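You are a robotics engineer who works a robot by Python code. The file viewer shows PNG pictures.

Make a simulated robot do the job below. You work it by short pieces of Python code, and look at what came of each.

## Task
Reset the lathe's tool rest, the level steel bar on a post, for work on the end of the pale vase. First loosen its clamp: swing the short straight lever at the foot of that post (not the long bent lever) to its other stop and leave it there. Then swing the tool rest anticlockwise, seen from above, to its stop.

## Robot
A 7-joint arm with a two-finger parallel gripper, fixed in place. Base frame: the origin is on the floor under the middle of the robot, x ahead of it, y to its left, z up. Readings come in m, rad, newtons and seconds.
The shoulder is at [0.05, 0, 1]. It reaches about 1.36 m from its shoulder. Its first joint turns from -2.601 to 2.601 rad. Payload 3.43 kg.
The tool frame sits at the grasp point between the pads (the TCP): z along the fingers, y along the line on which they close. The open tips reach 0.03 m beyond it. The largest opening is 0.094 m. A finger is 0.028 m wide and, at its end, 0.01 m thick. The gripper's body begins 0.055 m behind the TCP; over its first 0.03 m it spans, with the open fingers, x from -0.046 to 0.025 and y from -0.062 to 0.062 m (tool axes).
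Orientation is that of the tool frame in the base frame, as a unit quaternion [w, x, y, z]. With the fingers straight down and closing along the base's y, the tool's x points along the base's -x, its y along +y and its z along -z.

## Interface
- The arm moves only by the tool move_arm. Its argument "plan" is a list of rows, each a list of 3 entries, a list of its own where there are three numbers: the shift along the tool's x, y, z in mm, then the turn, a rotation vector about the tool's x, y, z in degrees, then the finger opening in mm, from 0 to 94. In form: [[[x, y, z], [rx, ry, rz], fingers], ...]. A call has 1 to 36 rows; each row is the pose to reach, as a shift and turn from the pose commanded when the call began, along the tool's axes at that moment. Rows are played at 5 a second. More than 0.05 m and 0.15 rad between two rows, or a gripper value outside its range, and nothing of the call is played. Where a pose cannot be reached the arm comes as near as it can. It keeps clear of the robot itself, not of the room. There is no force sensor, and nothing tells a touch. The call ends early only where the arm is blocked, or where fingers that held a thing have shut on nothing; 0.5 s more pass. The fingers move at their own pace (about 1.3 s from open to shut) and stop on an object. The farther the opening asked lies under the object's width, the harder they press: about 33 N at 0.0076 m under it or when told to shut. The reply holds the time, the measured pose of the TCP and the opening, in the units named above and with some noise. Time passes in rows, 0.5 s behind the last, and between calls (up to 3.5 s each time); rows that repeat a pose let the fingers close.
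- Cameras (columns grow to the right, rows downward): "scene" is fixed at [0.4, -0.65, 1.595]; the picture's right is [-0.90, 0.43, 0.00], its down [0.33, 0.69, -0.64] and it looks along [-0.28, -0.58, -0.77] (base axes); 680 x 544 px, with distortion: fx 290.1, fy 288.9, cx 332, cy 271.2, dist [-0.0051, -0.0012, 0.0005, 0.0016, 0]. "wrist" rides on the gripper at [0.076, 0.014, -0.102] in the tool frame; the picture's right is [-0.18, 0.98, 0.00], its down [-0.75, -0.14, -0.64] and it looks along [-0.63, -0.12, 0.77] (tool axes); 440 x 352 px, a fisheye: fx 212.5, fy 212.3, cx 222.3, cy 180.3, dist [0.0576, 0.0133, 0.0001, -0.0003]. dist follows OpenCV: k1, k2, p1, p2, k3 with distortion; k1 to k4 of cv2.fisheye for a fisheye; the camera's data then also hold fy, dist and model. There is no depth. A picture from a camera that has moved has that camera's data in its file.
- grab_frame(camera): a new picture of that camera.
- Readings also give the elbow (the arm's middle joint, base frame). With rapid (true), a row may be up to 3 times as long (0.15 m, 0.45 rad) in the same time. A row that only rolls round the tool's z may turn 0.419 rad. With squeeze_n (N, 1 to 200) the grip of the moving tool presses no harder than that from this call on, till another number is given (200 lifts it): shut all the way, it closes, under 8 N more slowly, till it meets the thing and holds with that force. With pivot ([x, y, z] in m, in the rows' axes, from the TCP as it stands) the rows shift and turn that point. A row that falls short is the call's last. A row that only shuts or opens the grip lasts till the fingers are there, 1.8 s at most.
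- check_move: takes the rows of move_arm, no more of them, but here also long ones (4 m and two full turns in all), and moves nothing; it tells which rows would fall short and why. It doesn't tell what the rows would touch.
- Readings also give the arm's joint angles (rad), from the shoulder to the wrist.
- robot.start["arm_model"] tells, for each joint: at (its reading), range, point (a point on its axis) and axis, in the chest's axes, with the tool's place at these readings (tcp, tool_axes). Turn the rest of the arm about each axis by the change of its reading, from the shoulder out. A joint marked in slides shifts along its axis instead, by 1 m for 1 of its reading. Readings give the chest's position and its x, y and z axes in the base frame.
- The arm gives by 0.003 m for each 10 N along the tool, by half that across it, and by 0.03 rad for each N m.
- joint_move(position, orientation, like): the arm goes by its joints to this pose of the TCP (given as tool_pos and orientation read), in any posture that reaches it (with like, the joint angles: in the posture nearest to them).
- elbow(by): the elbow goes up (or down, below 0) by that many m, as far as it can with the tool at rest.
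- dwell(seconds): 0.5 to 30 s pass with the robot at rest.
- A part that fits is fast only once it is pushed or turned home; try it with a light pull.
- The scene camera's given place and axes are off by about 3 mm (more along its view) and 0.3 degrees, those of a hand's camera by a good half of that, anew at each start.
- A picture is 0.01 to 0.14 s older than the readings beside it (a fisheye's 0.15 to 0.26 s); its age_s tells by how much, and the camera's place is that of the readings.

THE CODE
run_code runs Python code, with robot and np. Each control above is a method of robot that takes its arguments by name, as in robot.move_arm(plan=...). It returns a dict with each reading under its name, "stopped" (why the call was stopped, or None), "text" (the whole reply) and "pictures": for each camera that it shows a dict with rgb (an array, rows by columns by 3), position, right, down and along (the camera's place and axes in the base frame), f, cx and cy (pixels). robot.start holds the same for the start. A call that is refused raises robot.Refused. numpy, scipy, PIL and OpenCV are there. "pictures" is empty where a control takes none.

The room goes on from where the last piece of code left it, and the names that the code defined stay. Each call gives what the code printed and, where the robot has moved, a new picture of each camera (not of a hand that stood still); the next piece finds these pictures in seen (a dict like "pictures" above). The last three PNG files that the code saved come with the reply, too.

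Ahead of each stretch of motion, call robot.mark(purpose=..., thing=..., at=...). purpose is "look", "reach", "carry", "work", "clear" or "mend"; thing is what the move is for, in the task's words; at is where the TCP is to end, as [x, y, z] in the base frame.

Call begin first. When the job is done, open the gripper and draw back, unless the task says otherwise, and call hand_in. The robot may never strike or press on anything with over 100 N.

Request:
begin()

```text
The code runs in /workdir/runs/start0.
clock: 0.0
tool_pos: [0.1274, -0.9788, 1.2633]
orientation: [0.001, 0.0, 1.0, 0.001]
grip_width: 0.0942
joint angles: [1.492, 2.011, 0.288, 0.297, 0.0, -2.011, -1.492]
elbow: [0.1208, -0.8911, 1.4203]
chest position: [0.0001, 0.0006, 1.0002]
chest axes: [[1.0, 0.0, 0.0], [0.0, 1.0, 0.0], [0.0, 0.0, 1.0]]
at 0 s; pictures: scene, wrist
```

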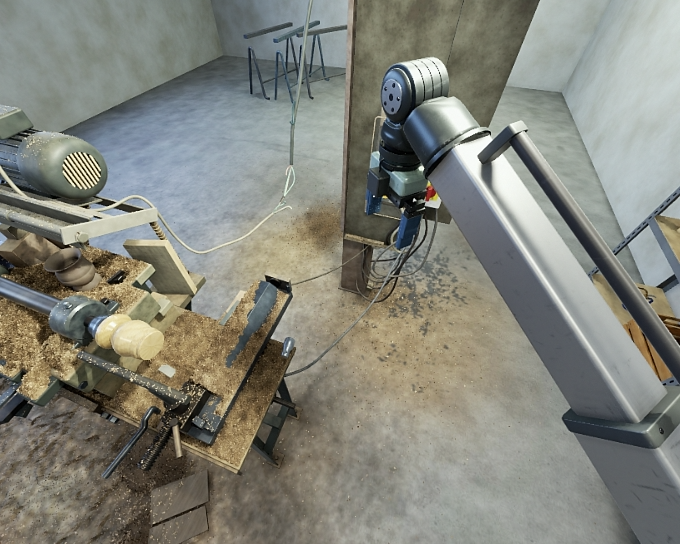

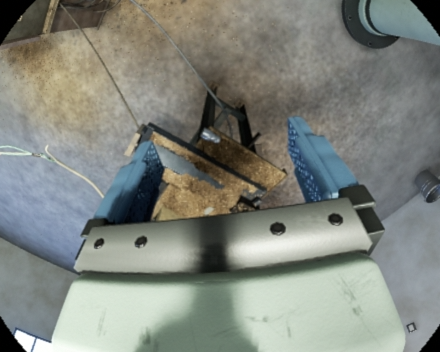

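```python
from PIL import Image
import cv2
s=robot.start
for k,v in s.items():
    if k!='pictures': print(k,v)
for c,p in s['pictures'].items():
    print(c,{k:v for k,v in p.items() if k!='rgb'})
im=s['pictures']['scene']['rgb']
Image.fromarray(im).crop((30,270,290,500)).resize((1300,1150),Image.BICUBIC).save('a.png')
Image.fromarray(s['pictures']['wrist']['rgb']).resize((1320,1056),Image.BICUBIC).save('b.png')
```

```text
stopped None
text clock: 0.0
tool_pos: [0.1274, -0.9788, 1.2633]
orientation: [0.001, 0.0, 1.0, 0.001]
grip_width: 0.0942
joint angles: [1.492, 2.011, 0.288, 0.297, 0.0, -2.011, -1.492]
elbow: [0.1208, -0.8911, 1.4203]
chest position: [0.0001, 0.0006, 1.0002]
chest axes: [[1.0, 0.0, 0.0], [0.0, 1.0, 0.0], [0.0, 0.0, 1.0]]
clock 0.0
tool_pos [0.1274, -0.9788, 1.2633]
orientation [0.001, 0.0, 1.0, 0.001]
grip_width 0.0942
joint angles [1.492, 2.011, 0.288, 0.297, 0.0, -2.011, -1.492]
elbow [0.1208, -0.8911, 1.4203]
chest position [0.0001, 0.0006, 1.0002]
chest axes [[1.0, 0.0, 0.0], [0.0, 1.0, 0.0], [0.0, 0.0, 1.0]]
arm_model {'at': [1.49226, 2.0101, 0.28885, 0.29688, 0.0, -2.00992, -1.49226], 'range': [[-2.56563, 2.56563], [0.66323, 2.40855], [0.0, 0.33161], [0.0, 0.33161], [-2.86234, 2.86234], [-2.00713, 2.00713], [-3.00197, 3.00197]], 'point': [[0.05, 0.0, -0.13], [0.05, 0.0, 0.0], [0.0975, -0.6034, 0.2845], [0.1201, -0.8894, 0.4193], [0.1201, -0.8894, 0.4193], [0.1272, -0.9796, 0.4618], [0.1272, -0.9796, 0.3968]], 'axis': [[0.0, 0.0, -1.0], [-0.9969, -0.0785, 0.0], [0.0711, -0.9022, 0.4254], [0.0711, -0.9022, 0.4254], [0.0711, -0.9022, 0.4254], [-0.9969, -0.0785, 0.0001], [0.0, -0.0002, -1.0]], 'slides': [False, False, True, True, False, False, False], 'tcp': [0.1272, -0.9796, 0.2618], 'tool_axes': [[-1.0, 0.0, 0.0], [0.0, 1.0, -0.0002], [0.0, -0.0002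, -1.0]]}
scene {'position': array([ 0.4  , -0.65 ,  1.595]), 'right': array([-0.9031,  0.4295,  0.    ]), 'down': array([ 0.3286,  0.6908, -0.644 ]), 'along': array([-0.2766, -0.5816, -0.765 ]), 'f': 290.1, 'cx': 332.0, 'cy': 271.2, 'fy': 288.9, 'dist': array([-0.0051, -0.0012,  0.0005,  0.0016,  0.    ]), 'model': 'radial', 'age_s': 0.049}
wrist {'position': array([ 0.0509, -0.9666,  1.3639]), 'right': array([ 1.834e-01,  9.830e-01, -3.000e-04]), 'down': array([ 0.7539, -0.1405,  0.6417]), 'along': array([ 0.6308, -0.1179, -0.7669]), 'f': 212.5, 'cx': 222.3, 'cy': 180.3, 'fy': 212.3, 'dist': array([ 0.0576,  0.0133,  0.0001, -0.0003]), 'model': 'fisheye', 'age_s': 0.19}
at 0 s; pictures: a.png, b.png
```

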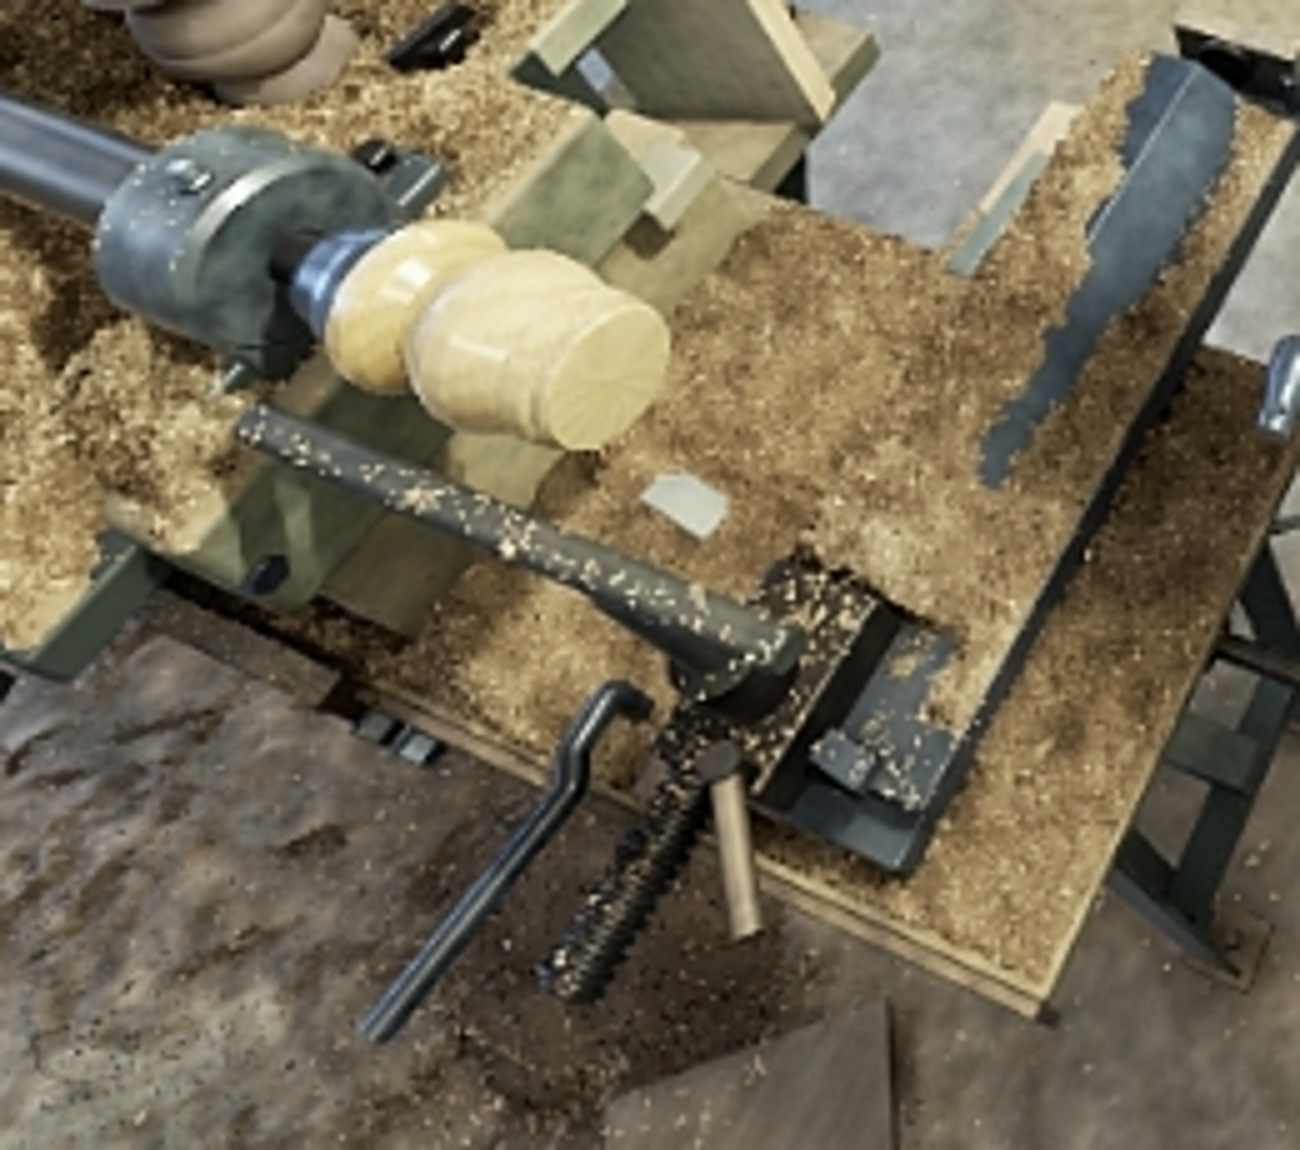

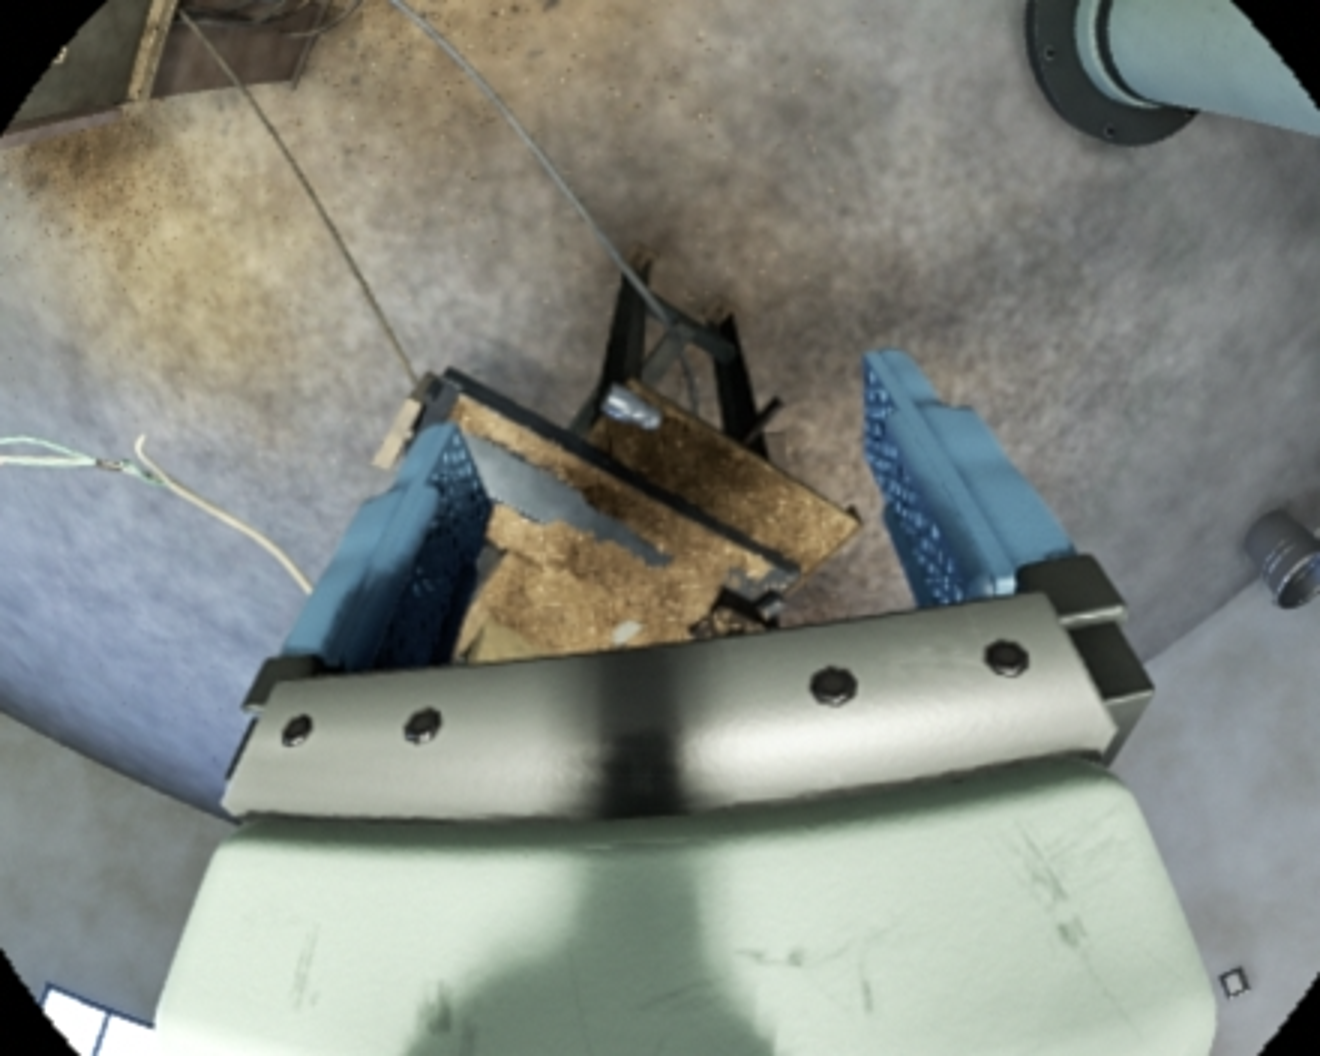

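```python
from scipy.spatial.transform import Rotation as Rot
def camR(p): return np.array([p['right'],p['down'],p['along']]).T
def Kof(p): return np.array([[p['f'],0,p['cx']],[0,p['fy'],p['cy']],[0,0,1.]])
def ray(p,u,v):
    pt=np.array([[[u,v]]],float)
    if p['model']=='fisheye': n=cv2.fisheye.undistortPoints(pt,Kof(p),np.array(p['dist'],float))[0,0]
    else: n=cv2.undistortPoints(pt,Kof(p),np.array(p['dist'],float))[0,0]
    d=camR(p)@np.array([n[0],n[1],1.]); return np.array(p['position'],float),d/np.linalg.norm(d)
def proj(p,X):
    X=np.atleast_2d(np.array(X,float)); c=(X-p['position'])@camR(p)
    if p['model']=='fisheye':
        r=np.hypot(c[:,0],c[:,1]); th=np.arctan2(r,c[:,2]); k=p['dist']
        td=th*(1+k[0]*th**2+k[1]*th**4+k[2]*th**6+k[3]*th**8)
        return np.c_[p['f']*td*c[:,0]/r+p['cx'],p['fy']*td*c[:,1]/r+p['cy']]
    return cv2.projectPoints(c,np.zeros(3),np.zeros(3),Kof(p),np.array(p['dist'],float))[0][:,0]
def tri(obs):
    A=np.zeros((3,3));b=np.zeros(3);rs=[ray(*o) for o in obs]
    for o,d in rs:
        M=np.eye(3)-np.outer(d,d);A+=M;b+=M@o
    X=np.linalg.solve(A,b)
    return X,[np.linalg.norm(np.cross(X-o,d)) for o,d in rs]
def atz(p,u,v,z):
    o,d=ray(p,u,v); return o+d*(z-o[2])/d[2]
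def crop(p,box,sc,name):
    rgb=p['rgb'] if isinstance(p,dict) else p
    Image.fromarray(rgb).crop(box).resize(((box[2]-box[0])*sc,(box[3]-box[1])*sc),Image.BICUBIC).save(name)
np.set_printoptions(precision=4,suppress=True)
S0=s['pictures']['scene'];W0=s['pictures']['wrist']
def sa(x,y): return (S0,30+x/5-.5,270+y/5-.5)
def wb(x,y): return (W0,x/3-.5,y/3-.5)
print('corner',tri([sa(1045,1000),wb(860,520)]))
print('patch',tri([sa(685,505),wb(627,632)]))
print('blue tip',tri([sa(992,487),wb(668,562)]))
print('beam end',tri([sa(920,820),wb(800,570)]))
fr=[robot.grab_frame(camera='scene') for i in range(8)]
print(fr[0].keys())
av=np.mean([f['pictures']['scene']['rgb'].astype(float) for f in fr],0)
g=(255*(av/255)**0.65).astype(np.uint8)
crop(g,(125,365,235,480),10,'a.png')
```

```text
corner (array([ 0.5688, -0.8199,  0.7466]), [np.float64(0.002680854067221497), np.float64(0.0026808540672215928)])
patch (array([ 0.6995, -1.1478,  0.7603]), [np.float64(0.0007971063968559874), np.float64(0.0007971063968559811)])
blue tip (array([ 0.5259, -1.0542,  0.8191]), [np.float64(0.0022255012321120726), np.float64(0.0022255012321120604)])
beam end (array([ 0.5956, -0.9074,  0.7949]), [np.float64(0.004597091229666869), np.float64(0.004597091229667103)])
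dict_keys(['stopped', 'text', 'taken', 'pictures'])
at 0 s; pictures: a.png
```

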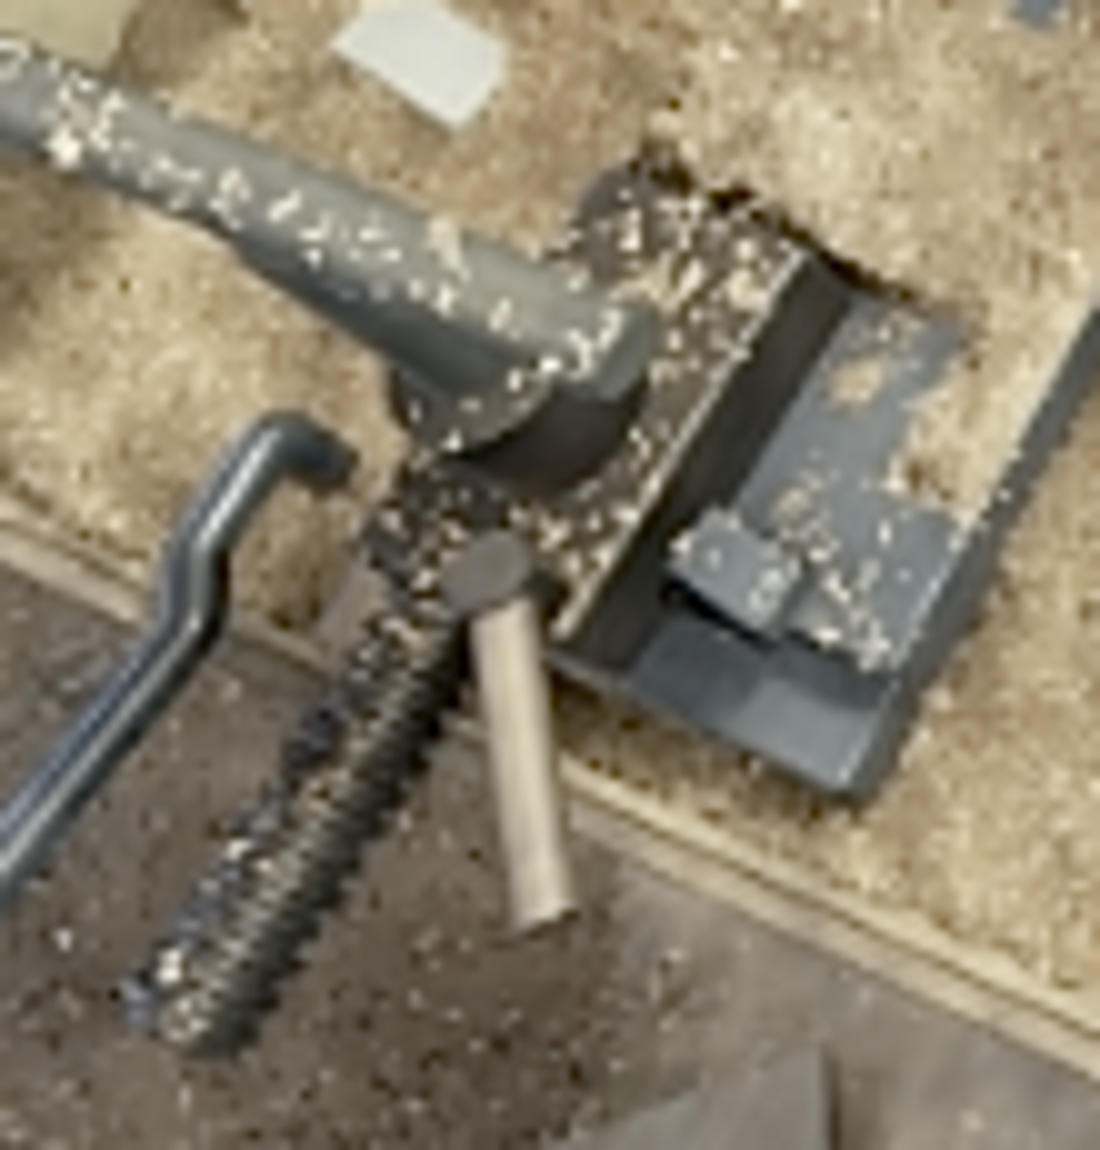

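```python
def sb(x,y): return (S0,125+x/10-.5,365+y/10-.5)
for n,o in dict(hub=sb(487,570),levroot=sb(503,610),levtip=sb(545,918),barpost=sb(620,340),bartip=sa(250,425),vaseend=sa(605,375),vase0=sa(400,300),bent0=sb(340,465),benttip=sa(375,1030),screw=sb(180,1020)).items():
    print(n,[atz(*o,z) for z in (0.8,0.85,0.9,0.95,1.0,1.05)])
```

```text
hub [array([ 0.6833, -0.9801,  0.8   ]), array([ 0.6655, -0.9594,  0.85  ]), array([ 0.6477, -0.9386,  0.9   ]), array([ 0.6299, -0.9178,  0.95  ]), array([ 0.612 , -0.8971,  1.    ]), array([ 0.5942, -0.8763,  1.05  ])]
levroot [array([ 0.6807, -0.9689,  0.8   ]), array([ 0.6631, -0.9488,  0.85  ]), array([ 0.6454, -0.9288,  0.9   ]), array([ 0.6278, -0.9087,  0.95  ]), array([ 0.6101, -0.8887,  1.    ]), array([ 0.5925, -0.8686,  1.05  ])]
levtip [array([ 0.6795, -0.8961,  0.8   ]), array([ 0.6619, -0.8806,  0.85  ]), array([ 0.6444, -0.8651,  0.9   ]), array([ 0.6268, -0.8497,  0.95  ]), array([ 0.6092, -0.8342,  1.    ]), array([ 0.5916, -0.8187,  1.05  ])]
barpost [array([ 0.6453, -1.0232,  0.8   ]), array([ 0.6299, -0.9997,  0.85  ]), array([ 0.6145, -0.9763,  0.9   ]), array([ 0.5991, -0.9528,  0.95  ]), array([ 0.5836, -0.9293,  1.    ]), array([ 0.5682, -0.9058,  1.05  ])]
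bartip [array([ 0.9113, -1.2835,  0.8   ]), array([ 0.8792, -1.2437,  0.85  ]), array([ 0.847 , -1.2038,  0.9   ]), array([ 0.8148, -1.164 ,  0.95  ]), array([ 0.7827, -1.1241,  1.    ]), array([ 0.7505, -1.0843,  1.05  ])]
vaseend [array([ 0.7211, -1.2285,  0.8   ]), array([ 0.7009, -1.1921,  0.85  ]), array([ 0.6807, -1.1557,  0.9   ]), array([ 0.6605, -1.1193,  0.95  ]), array([ 0.6403, -1.0829,  1.    ]), array([ 0.6201, -1.0466,  1.05  ])]
vase0 [array([ 0.833 , -1.3366,  0.8   ]), array([ 0.8058, -1.2934,  0.85  ]), array([ 0.7786, -1.2502,  0.9   ]), array([ 0.7513, -1.207 ,  0.95  ]), array([ 0.7241, -1.1639,  1.    ]), array([ 0.6969, -1.1207,  1.05  ])]
bent0 [array([ 0.7147, -1.022 ,  0.8   ]), array([ 0.6949, -0.9986,  0.85  ]), array([ 0.6751, -0.9752,  0.9   ]), array([ 0.6553, -0.9518,  0.95  ]), array([ 0.6356, -0.9284,  1.    ]), array([ 0.6158, -0.905 ,  1.05  ])]
benttip [array([ 0.8378, -0.929 ,  0.8   ]), array([ 0.8103, -0.9115,  0.85  ]), array([ 0.7827, -0.8939,  0.9   ]), array([ 0.7552, -0.8764,  0.95  ]), array([ 0.7277, -0.8588,  1.    ]), array([ 0.7001, -0.8413,  1.05  ])]
screw [array([ 0.7584, -0.9109,  0.8   ]), array([ 0.7358, -0.8945,  0.85  ]), array([ 0.7133, -0.8781,  0.9   ]), array([ 0.6907, -0.8617,  0.95  ]), array([ 0.6682, -0.8452,  1.    ]), array([ 0.6457, -0.8288,  1.05  ])]
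at 0 s; pictures: none, as the robot has not moved
```

```python
from scipy.spatial.transform import Slerp
def q2R(q): return Rot.from_quat([q[1],q[2],q[3],q[0]])
cmd={'p':np.array(s['tool_pos']),'R':q2R(s['orientation']),'g':94}
def down(yaw):  # yaw of tool x in degrees
    a=np.radians(yaw);x=np.array([np.cos(a),np.sin(a),0]);z=np.array([0,0,-1.])
    return Rot.from_matrix(np.c_[x,np.cross(z,x),z])
def rows_of(poses):
    out=[]
    for p,R,g in poses:
        out.append([list(map(float,cmd['R'].inv().apply(np.array(p)-cmd['p'])*1000)),list(map(float,np.degrees((cmd['R'].inv()*R).as_rotvec()))),float(g)])
    return out
def line(p1,R1,g1,n,start=None,ease=True):
    p0,R0,g0=start or (cmd['p'],cmd['R'],cmd['g'])
    sl=Slerp([0,1],Rot.concatenate([R0,R1]));out=[]
    for i in range(1,n+1):
        t=i/n
        if ease: t=0.5*t+0.5*(3*t*t-2*t**3)
        t=min(t,1)
        out.append((p0+(np.array(p1)-p0)*t,sl(t),g0+(g1-g0)*t))
    return out
log=[]
def go(poses,**kw):
    r=robot.move_arm(plan=rows_of(poses),**kw)
    log.append(r)
    print(r['text'])
    if r['stopped']:
        cmd.update(p=np.array(r['tool_pos']),R=q2R(r['orientation']),g=poses[-1][2])
    else:
        cmd.update(p=np.array(poses[-1][0]),R=poses[-1][1],g=poses[-1][2])
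    print('err mm',(np.array(r['tool_pos'])-poses[-1][0])*1000,'rot deg',np.degrees((q2R(r['orientation'])*poses[-1][1].inv()).as_rotvec()))
    return r
P=line([0.655,-0.875,1.09],down(90),60,18)
print(robot.check_move(plan=rows_of(P))['text'])
```

```text
every row is in reach
at 0 s; pictures: scene, wrist
```

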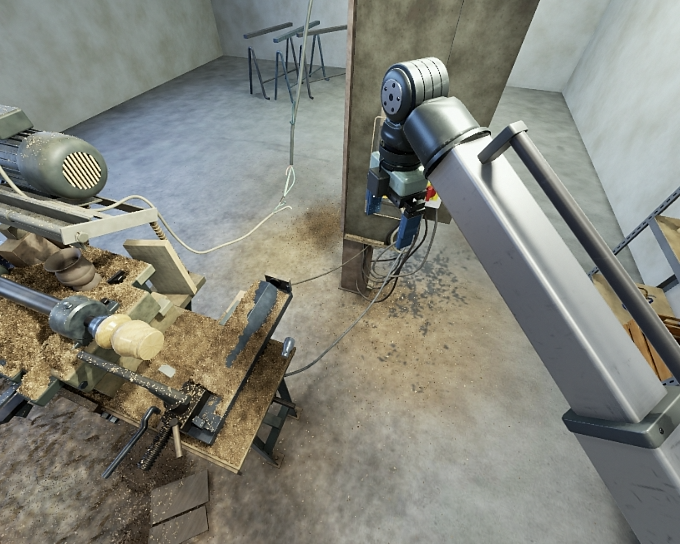

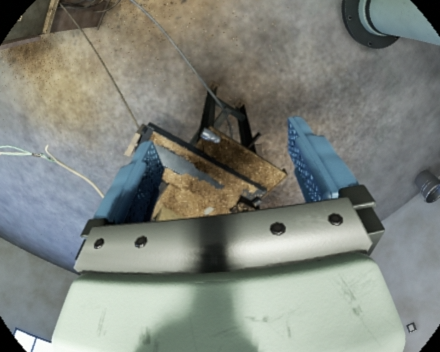

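```python
robot.mark(purpose='reach',thing='short straight clamp lever',at=[0.655,-0.875,1.09])
r=go(P)
def avg(cam,n=6):
    fr=[robot.grab_frame(camera=cam)['pictures'][cam] for i in range(n)]
    p=dict(fr[-1]);p['rgb']=np.mean([f['rgb'].astype(float) for f in fr],0).astype(np.uint8);return p
def gam(p,g=0.7): return (255*(p['rgb']/255.)**g).astype(np.uint8)
W1=avg('wrist',3)
crop(gam(W1),(0,0,440,250),3,'a.png')
```

```text
clock: 4.0
tool_pos: [0.654, -0.8746, 1.0864]
orientation: [0.0, 0.708, 0.707, -0.004]
grip_width: 0.0611
joint angles: [0.965, 1.834, 0.297, 0.304, -0.009, -1.834, 0.606]
elbow: [0.6007, -0.7959, 1.2605]
joints allow a turn about the tool's z of: [2.269, -3.491]
chest position: [0.0001, 0.0006, 1.0002]
chest axes: [[1.0, 0.0, 0.0], [0.0, 1.0, 0.0], [0.0, 0.0, 1.0]]
err mm [-1.   0.4 -3.6] rot deg [-0.3239  0.3239 -0.081 ]
at 4 s; pictures: scene, wrist, a.png
```

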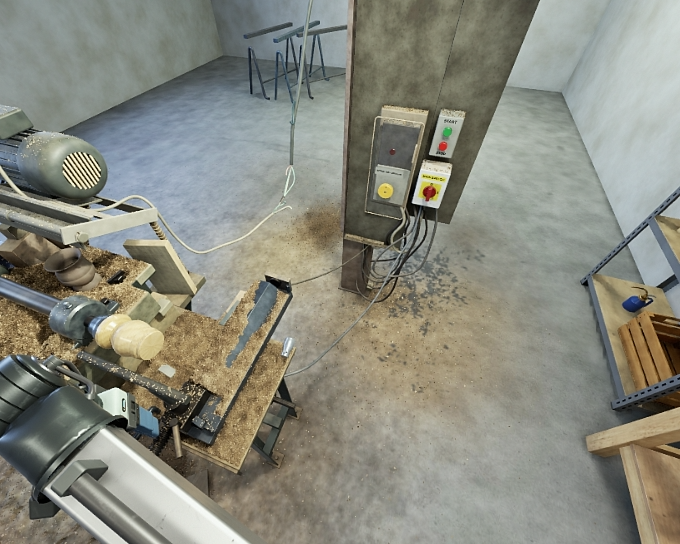

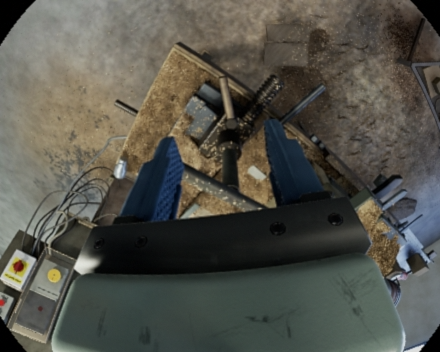

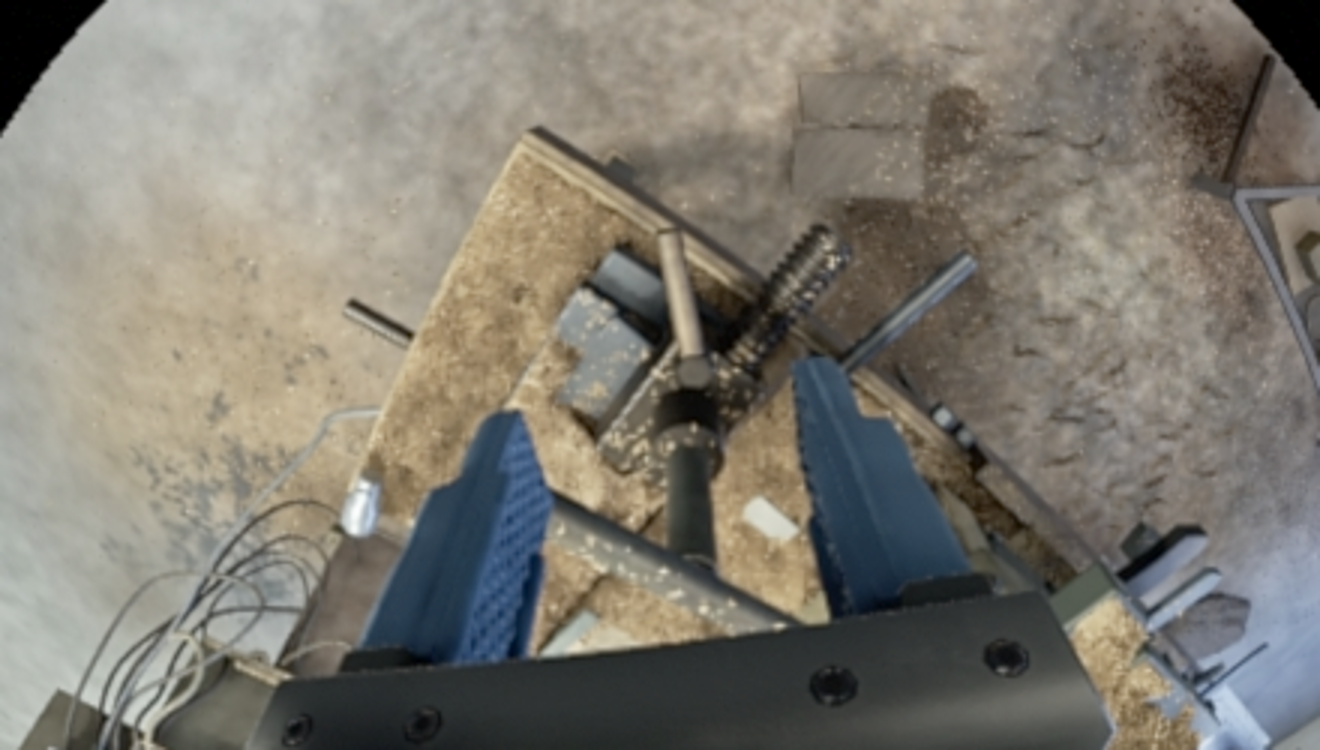

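```python
crop(gam(W1,.6),(170,60,300,215),8,'a.png')
def w1(x,y): return (W1,x/3-.5,y/3-.5)
print('hub',tri([sb(487,570),w1(695,373)]))
print('levtip',tri([sb(545,918),w1(668,232)]))
print('screw',tri([sb(180,1020),w1(833,240)]))
print('bent',tri([sa(375,1030),w1(970,260)]))
print('patch',tri([sa(685,505),wb(627,632),w1(770,520)]))
print('corner',tri([sa(1045,1000),wb(860,520),w1(525,135)]))
print('collar',tri([sb(510,380),w1(688,450)]))
for z in (0.85,0.9,0.95,0.98,1.0,1.02,1.04):
    a=atz(*sb(610,345),z);b=atz(*sa(255,425),z);c=atz(*w1(560,520),z);d=atz(*w1(740,612),z)
    u=(b-a)/np.linalg.norm(b-a)
    print(z,a,b,np.degrees(np.arctan2(u[1],u[0])),np.cross(u,c-a)[2],np.cross(u,d-a)[2])
```

```text
hub (array([ 0.6544, -0.9453,  0.8801]), [np.float64(0.001408057237627672), np.float64(0.0014080572376274727)])
levtip (array([ 0.6535, -0.8709,  0.8746]), [np.float64(0.0020283361947037977), np.float64(0.002028336194703917)])
screw (array([ 0.7389, -0.8951,  0.8434]), [np.float64(0.0014475063817461133), np.float64(0.0014475063817463623)])
bent (array([ 0.8334, -0.9254,  0.8081]), [np.float64(0.0007435178279078111), np.float64(0.0007435178279078074)])
patch (array([ 0.693 , -1.144 ,  0.7667]), [np.float64(0.004363242863124295), np.float64(0.001409445950734672), np.float64(0.003756755188466023)])
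corner (array([ 0.5696, -0.8175,  0.7453]), [np.float64(0.004847773865050964), np.float64(0.001432944315038745), np.float64(0.0045520739236840115)])
collar (array([ 0.6429, -0.9845,  0.8883]), [np.float64(0.0009690037984146919), np.float64(0.0009690037984149382)])
0.85 [ 0.6323 -0.9996  0.85  ] [ 0.8767 -1.2425  0.85  ] -44.83424395891984 -0.09642676875877088 -0.09858562179518562
0.9 [ 0.6167 -0.9761  0.9   ] [ 0.8447 -1.2027  0.9   ] -44.834243958919814 -0.06301219826373264 -0.06485244843172708
0.95 [ 0.6011 -0.9526  0.95  ] [ 0.8127 -1.163   0.95  ] -44.834243958919856 -0.029597627768694575 -0.031119275068268948
0.98 [ 0.5918 -0.9386  0.98  ] [ 0.7935 -1.1391  0.98  ] -44.83424395891982 -0.009548885471671511 -0.010879371050193862
1.0 [ 0.5855 -0.9292  1.    ] [ 0.7807 -1.1232  1.    ] -44.83424395891984 0.0038169427263437397 0.002613898295189314
1.02 [ 0.5793 -0.9198  1.02  ] [ 0.7679 -1.1073  1.02  ] -44.83424395891984 0.017182770924358985 0.016107167640572663
1.04 [ 0.5731 -0.9104  1.04  ] [ 0.7551 -1.0914  1.04  ] -44.834243958919856 0.030548599122374235 0.029600436985955964
at 4 s; pictures: a.png
```

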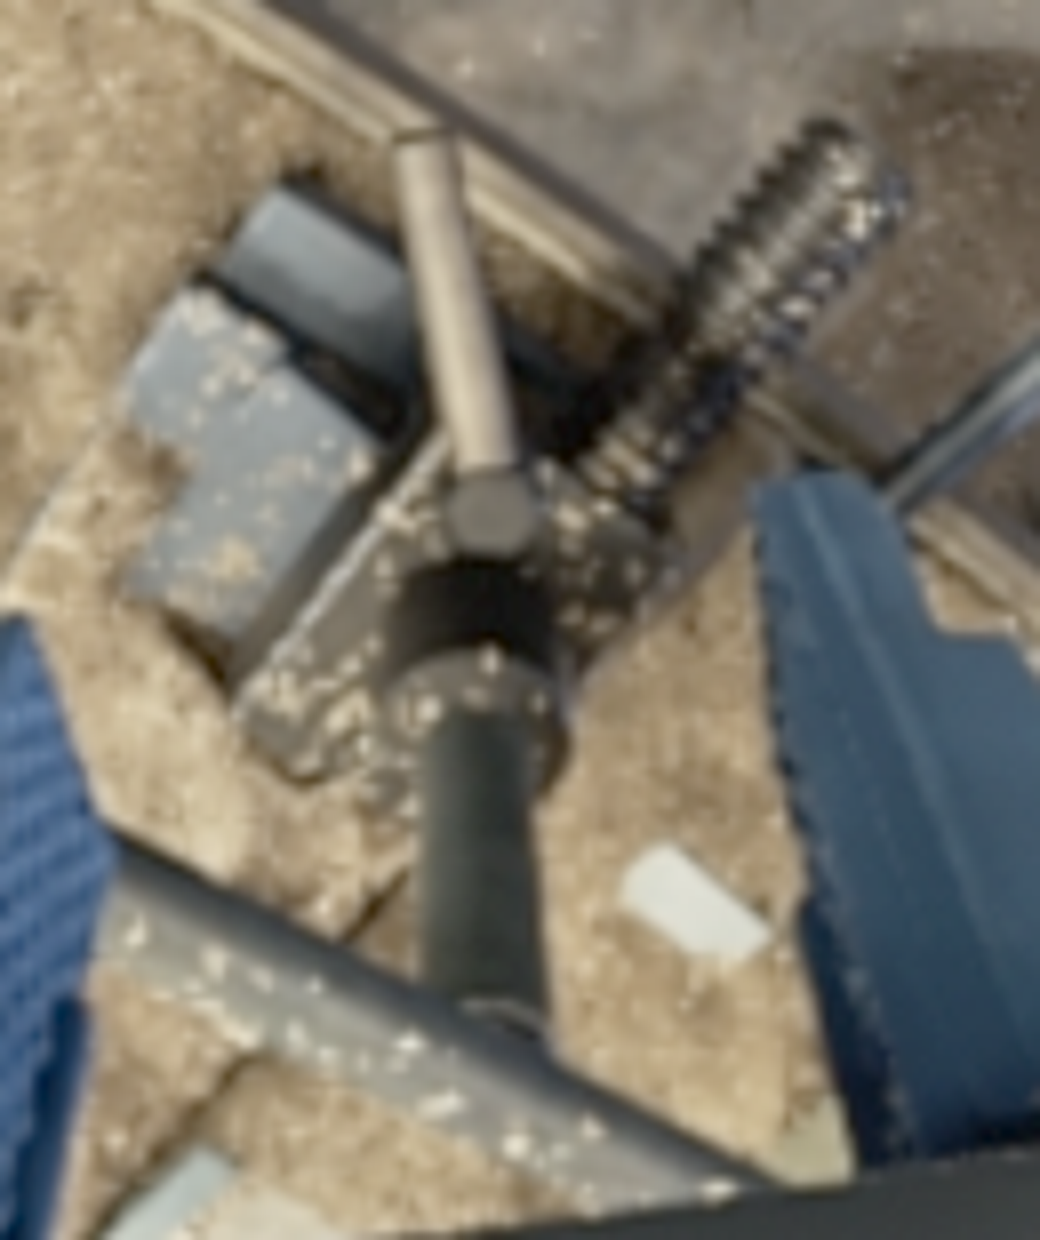

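```python
from PIL import ImageDraw
def overlay(p,box,sc,segs,name,g=0.7):
    im=Image.fromarray(gam(p,g)).crop(box).resize(((box[2]-box[0])*sc,(box[3]-box[1])*sc),Image.BICUBIC)
    d=ImageDraw.Draw(im)
    for pts,col in segs:
        uv=(proj(p,pts)+.5-np.array(box[:2]))*sc
        if len(uv)==1: d.ellipse([uv[0,0]-3,uv[0,1]-3,uv[0,0]+3,uv[0,1]+3],fill=col)
        else: d.line([tuple(x) for x in uv],fill=col,width=1)
    im.save(name)
def rect(p,R,x0,x1,y,z): return p+R.apply([[x0,-y,z],[x1,-y,z],[x1,y,z],[x0,y,z],[x0,-y,z]])
S0a=dict(S0);S0a['rgb']=av.astype(np.uint8)
p0=np.array(s['tool_pos']);R0=q2R(s['orientation'])
overlay(S0a,(340,50,470,260),6,[(rect(p0,R0,-.046,.025,.062,z),c) for z,c in((-.055,'red'),(-.085,'yellow'),(-.12,'cyan'))]+[(rect(p0,R0,-.014,.014,.047,.03),'lime')],'a.png')
S1=avg('scene',4)
p1=np.array(r['tool_pos']);R1=q2R(r['orientation'])
overlay(S1,(0,330,230,500),5,[(rect(p1,R1,-.046,.025,.062,z),c) for z,c in((-.055,'red'),(-.085,'yellow'),(-.12,'cyan'))]+[(rect(p1,R1,-.014,.014,.03,.03),'lime')],'b.png')
def circ(c,r,n=33): 
    a=np.linspace(0,2*np.pi,n);return np.array(c)+r*np.c_[np.cos(a),np.sin(a),0*a]
def seg(a,b,n=12): return np.linspace(a,b,n)
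overlay(W1,(130,50,330,230),6,[(rect(p1,R1,-.014,.014,.0305,.03),'lime'),(rect(p1,R1,-.014,.014,.0305,0),'lime'),(circ([.6544,-.9453,.88],.01),'red'),(circ([.643,-.9845,.888],.021),'red'),(seg([.643,-.9845,.85],[.643,-.9845,.995]),'yellow')],'c.png')
```

```text
at 4 s; pictures: a.png, b.png, c.png
```

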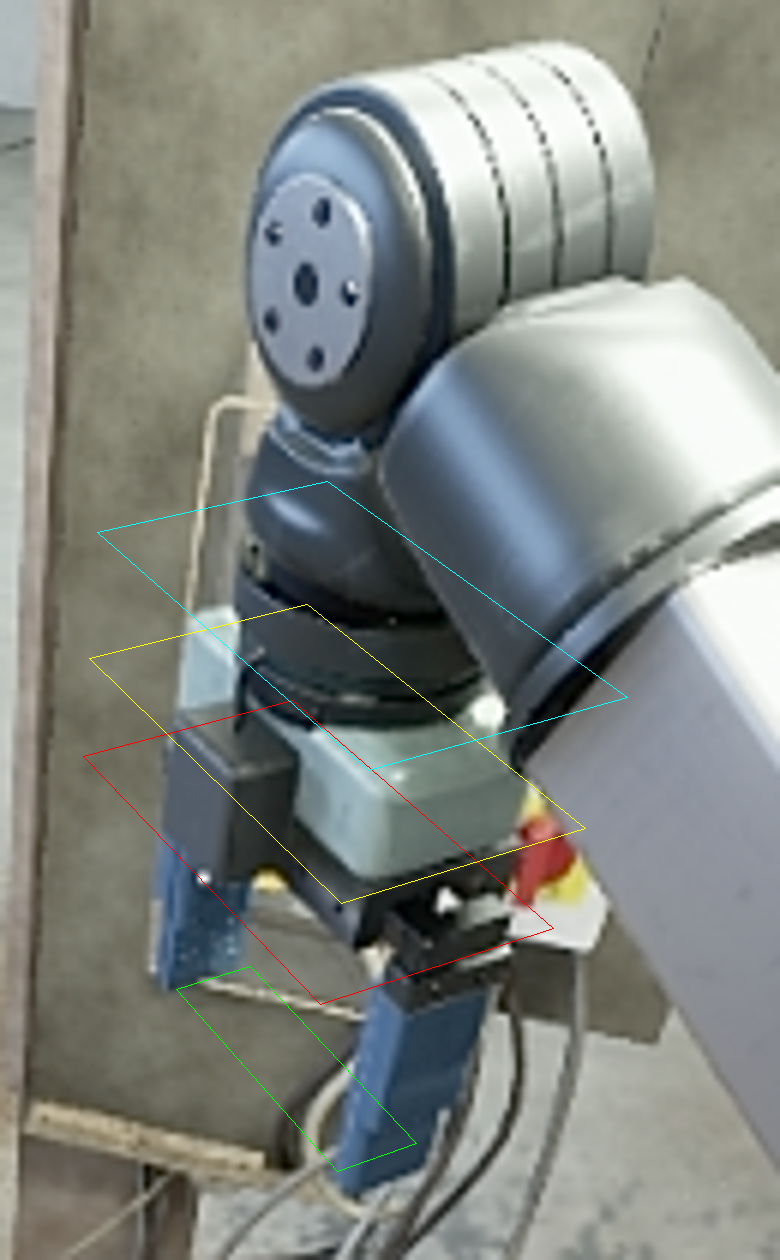

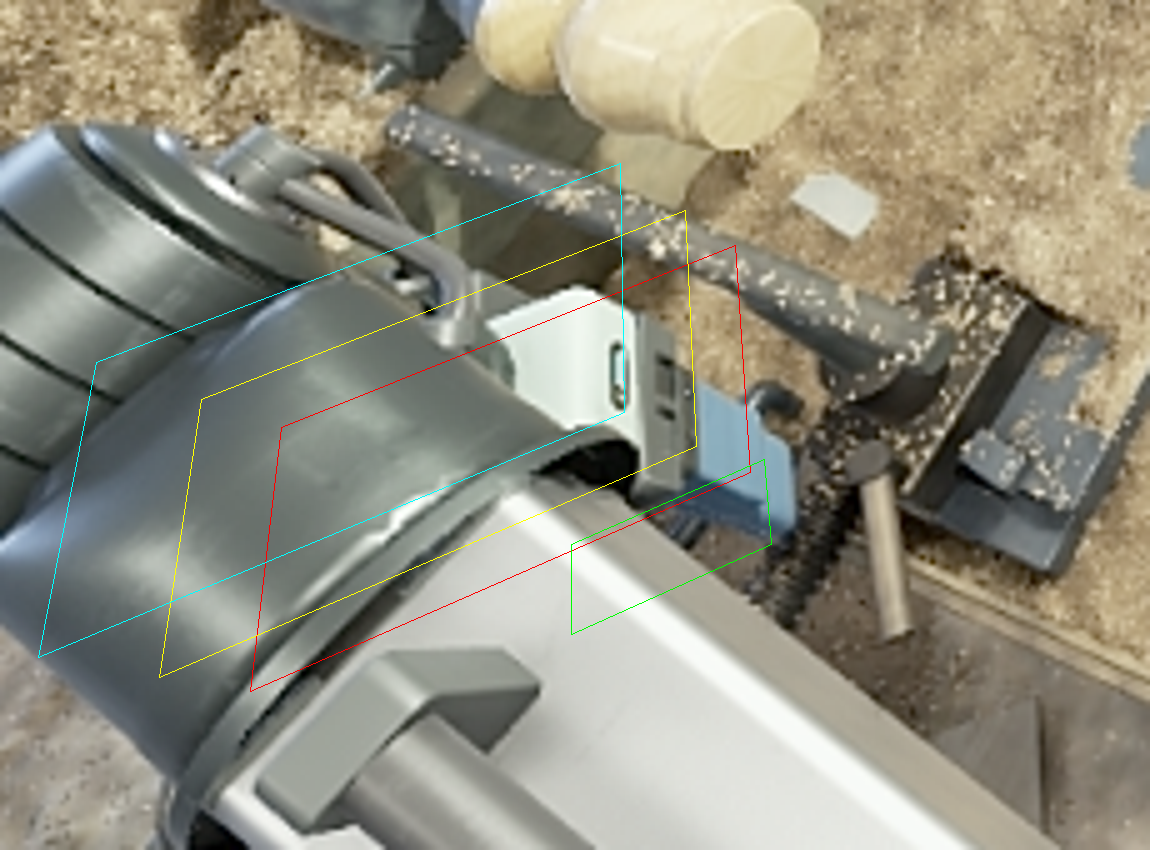

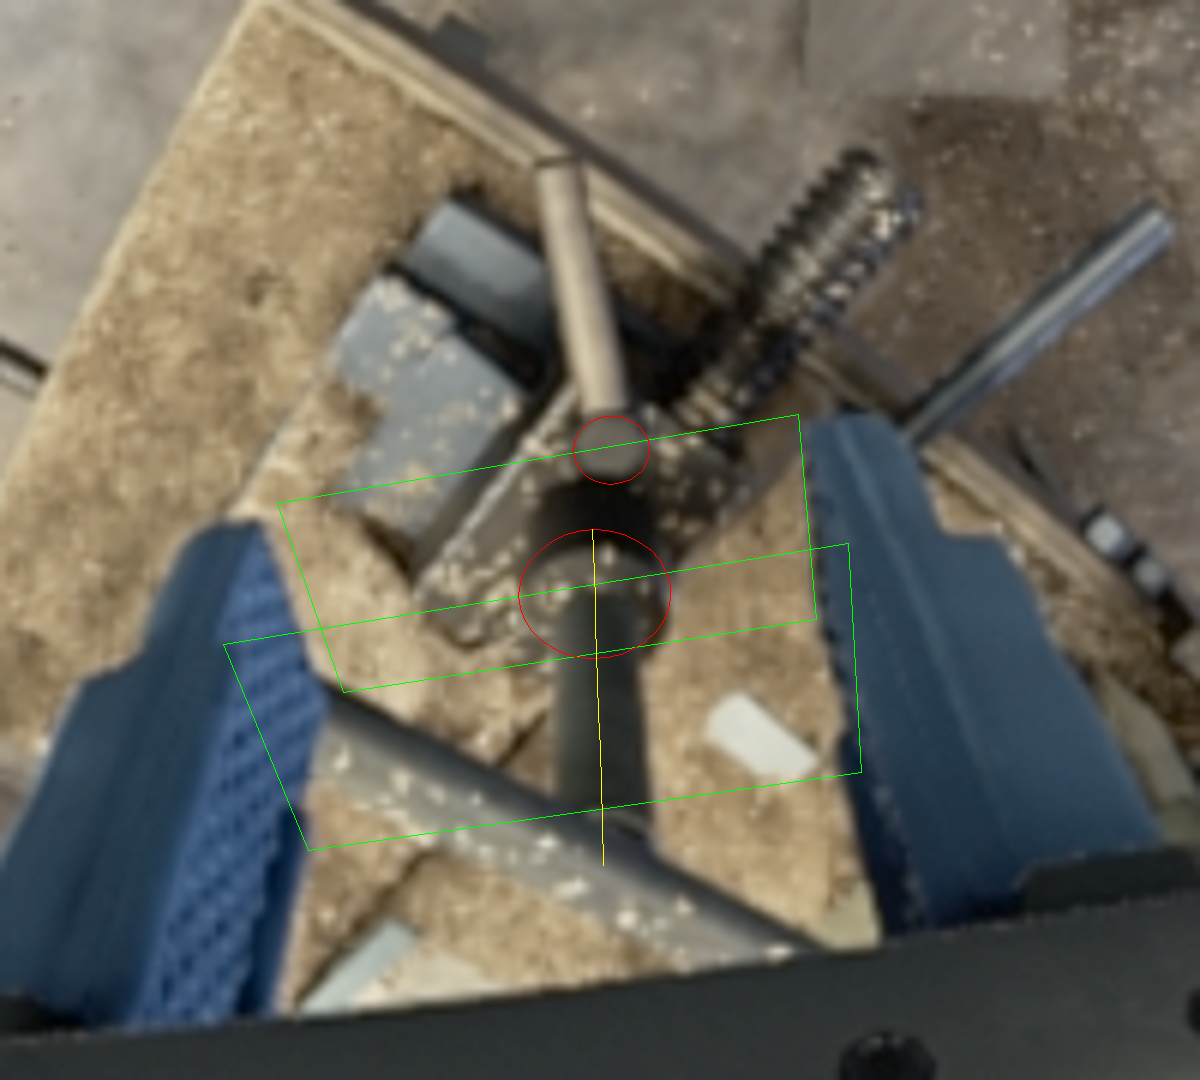

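```python
def tilt(yaw,t): return down(yaw)*Rot.from_euler('y',-t,degrees=True)
print(tilt(90,40).as_matrix())
P=line([0.654,-0.872,0.945],tilt(90.5,40),40,8)
c=robot.check_move(plan=rows_of(P))['text'];print(c)
assert tilt(90,40).as_matrix()[1,2]<0 and 'every row' in c
robot.mark(purpose='reach',thing='short straight clamp lever',at=[0.654,-0.878,0.891])
r=go(P)
W2=avg('wrist',3)
crop(gam(W2,.6),(120,60,360,240),5,'a.png')
```

```text
[[ 0.      1.      0.    ]
 [ 0.766   0.     -0.6428]
 [-0.6428  0.     -0.766 ]]
every row is in reach
clock: 6.1
tool_pos: [0.6532, -0.8745, 0.9422]
orientation: [0.242, 0.661, 0.668, -0.24]
grip_width: 0.04
joint angles: [0.892, 1.67, 0.229, 0.236, -0.457, -1.134, 0.749]
elbow: [0.5897, -0.6694, 1.0828]
joints allow a turn about the tool's z of: [2.269, -3.665]
chest position: [0.0001, 0.0006, 1.0002]
chest axes: [[1.0, 0.0, 0.0], [0.0, 1.0, 0.0], [0.0, 0.0, 1.0]]
err mm [-0.8 -2.5 -2.8] rot deg [0.1306 0.0423 0.0886]
at 6 s; pictures: scene, wrist, a.png
```

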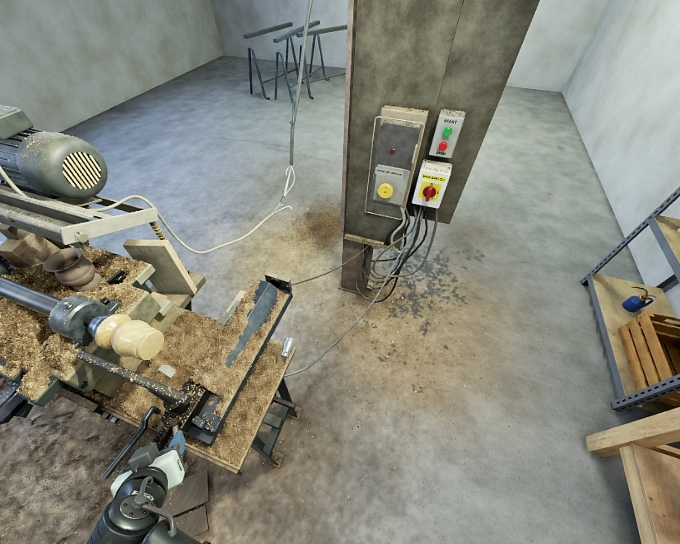

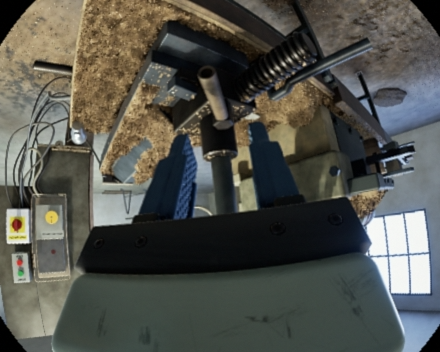

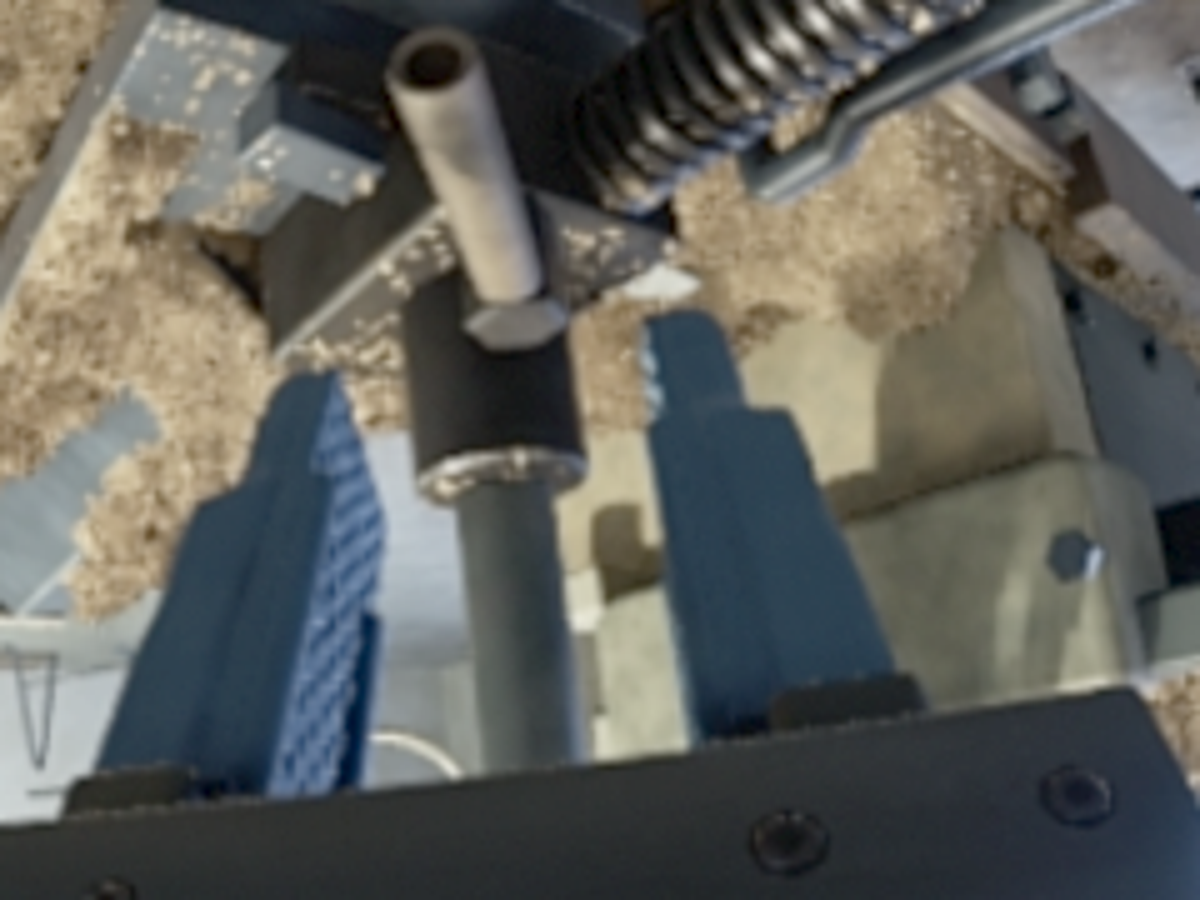

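```python
def w2(x,y): return (W2,120+x/5-.5,60+y/5-.5)
def w1z(x,y): return (W1,170+x/8-.5,60+y/8-.5)
print('hub',tri([sb(487,570),w1z(492,515),w2(516,326)]),tri([w1z(492,515),w2(516,326)]))
print('tip',tri([sb(545,918),w1z(422,135),w2(433,63)]),tri([w1z(422,135),w2(433,63)]))
print('collar',tri([w1z(478,725),w2(502,476)]))
print('banjo corner',tri([sb(560,635),w1z(450,428),w2(470,175)]))
print('banjo far corner',tri([sb(805,255),w1z(235,712),w2(278,355)]))
print('screw end',tri([w1z(860,150),(W2,304,44)]))
print('bent end',tri([w1(970,260),(W2,367,45),sa(375,1030)]))
crop(gam(W2,.55),(150,0,390,140),5,'a.png')
```

```text
hub (array([ 0.6532, -0.9453,  0.8795]), [np.float64(0.002266111285318269), np.float64(0.0012773869908828204), np.float64(0.002286082769082373)]) (array([ 0.6525, -0.9442,  0.8792]), [np.float64(0.0014222940541136456), np.float64(0.0014222940541137581)])
tip (array([ 0.6526, -0.8706,  0.8725]), [np.float64(0.003128661536790168), np.float64(0.0023660684959078376), np.float64(0.002789939012098504)]) (array([ 0.6522, -0.8684,  0.8729]), [np.float64(0.0019520639191676827), np.float64(0.0019520639191678319)])
collar (array([ 0.6427, -0.9803,  0.8986]), [np.float64(0.0018322956169590757), np.float64(0.0018322956169589486)])
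banjo corner (array([ 0.6483, -0.9362,  0.8496]), [np.float64(0.003519361660985608), np.float64(0.0012024854045450057), np.float64(0.002726098909744792)])
banjo far corner (array([ 0.5843, -0.999 ,  0.8495]), [np.float64(0.00220703592920755), np.float64(0.001824513947841253), np.float64(0.0011270406143556236)])
screw end (array([ 0.7391, -0.8956,  0.8315]), [np.float64(0.0025024505471371123), np.float64(0.002502450547137167)])
bent end (array([ 0.8341, -0.9276,  0.8038]), [np.float64(0.0019149001850142398), np.float64(0.002983570864021865), np.float64(0.001407922395485292)])
at 6 s; pictures: a.png
```

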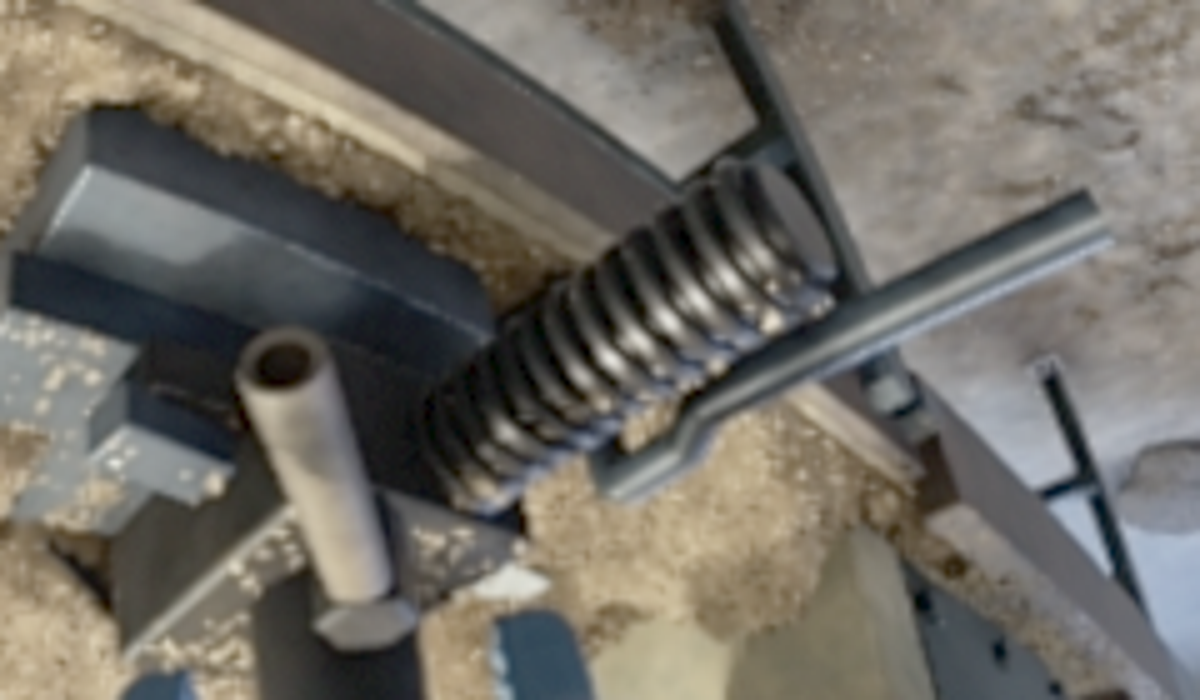

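```python
robot.mark(purpose='reach',thing='short straight clamp lever',at=[0.653,-0.878,0.889])
P=line([0.6533,-0.877,0.891],tilt(90.5,40),32,4)
P+=[(P[-1][0],P[-1][1],0)]
r=go(P,squeeze_n=20)
W3=avg('wrist',2)
crop(gam(W3,.6),(120,60,360,240),5,'a.png')
```

```text
clock: 8.6
tool_pos: [0.6509, -0.8781, 0.8876]
orientation: [0.242, 0.658, 0.671, -0.241]
grip_width: 0.013
joint angles: [0.897, 1.614, 0.227, 0.234, -0.463, -1.079, 0.761]
elbow: [0.588, -0.6717, 1.0372]
joints allow a turn about the tool's z of: [2.094, -3.665]
chest position: [0.0, 0.0006, 1.0002]
chest axes: [[1.0, 0.0, 0.0001], [0.0, 1.0, 0.0], [-0.0001, 0.0, 1.0]]
err mm [-2.4 -1.1 -3.4] rot deg [0.0533 0.2844 0.5176]
at 9 s; pictures: scene, wrist, a.png
```

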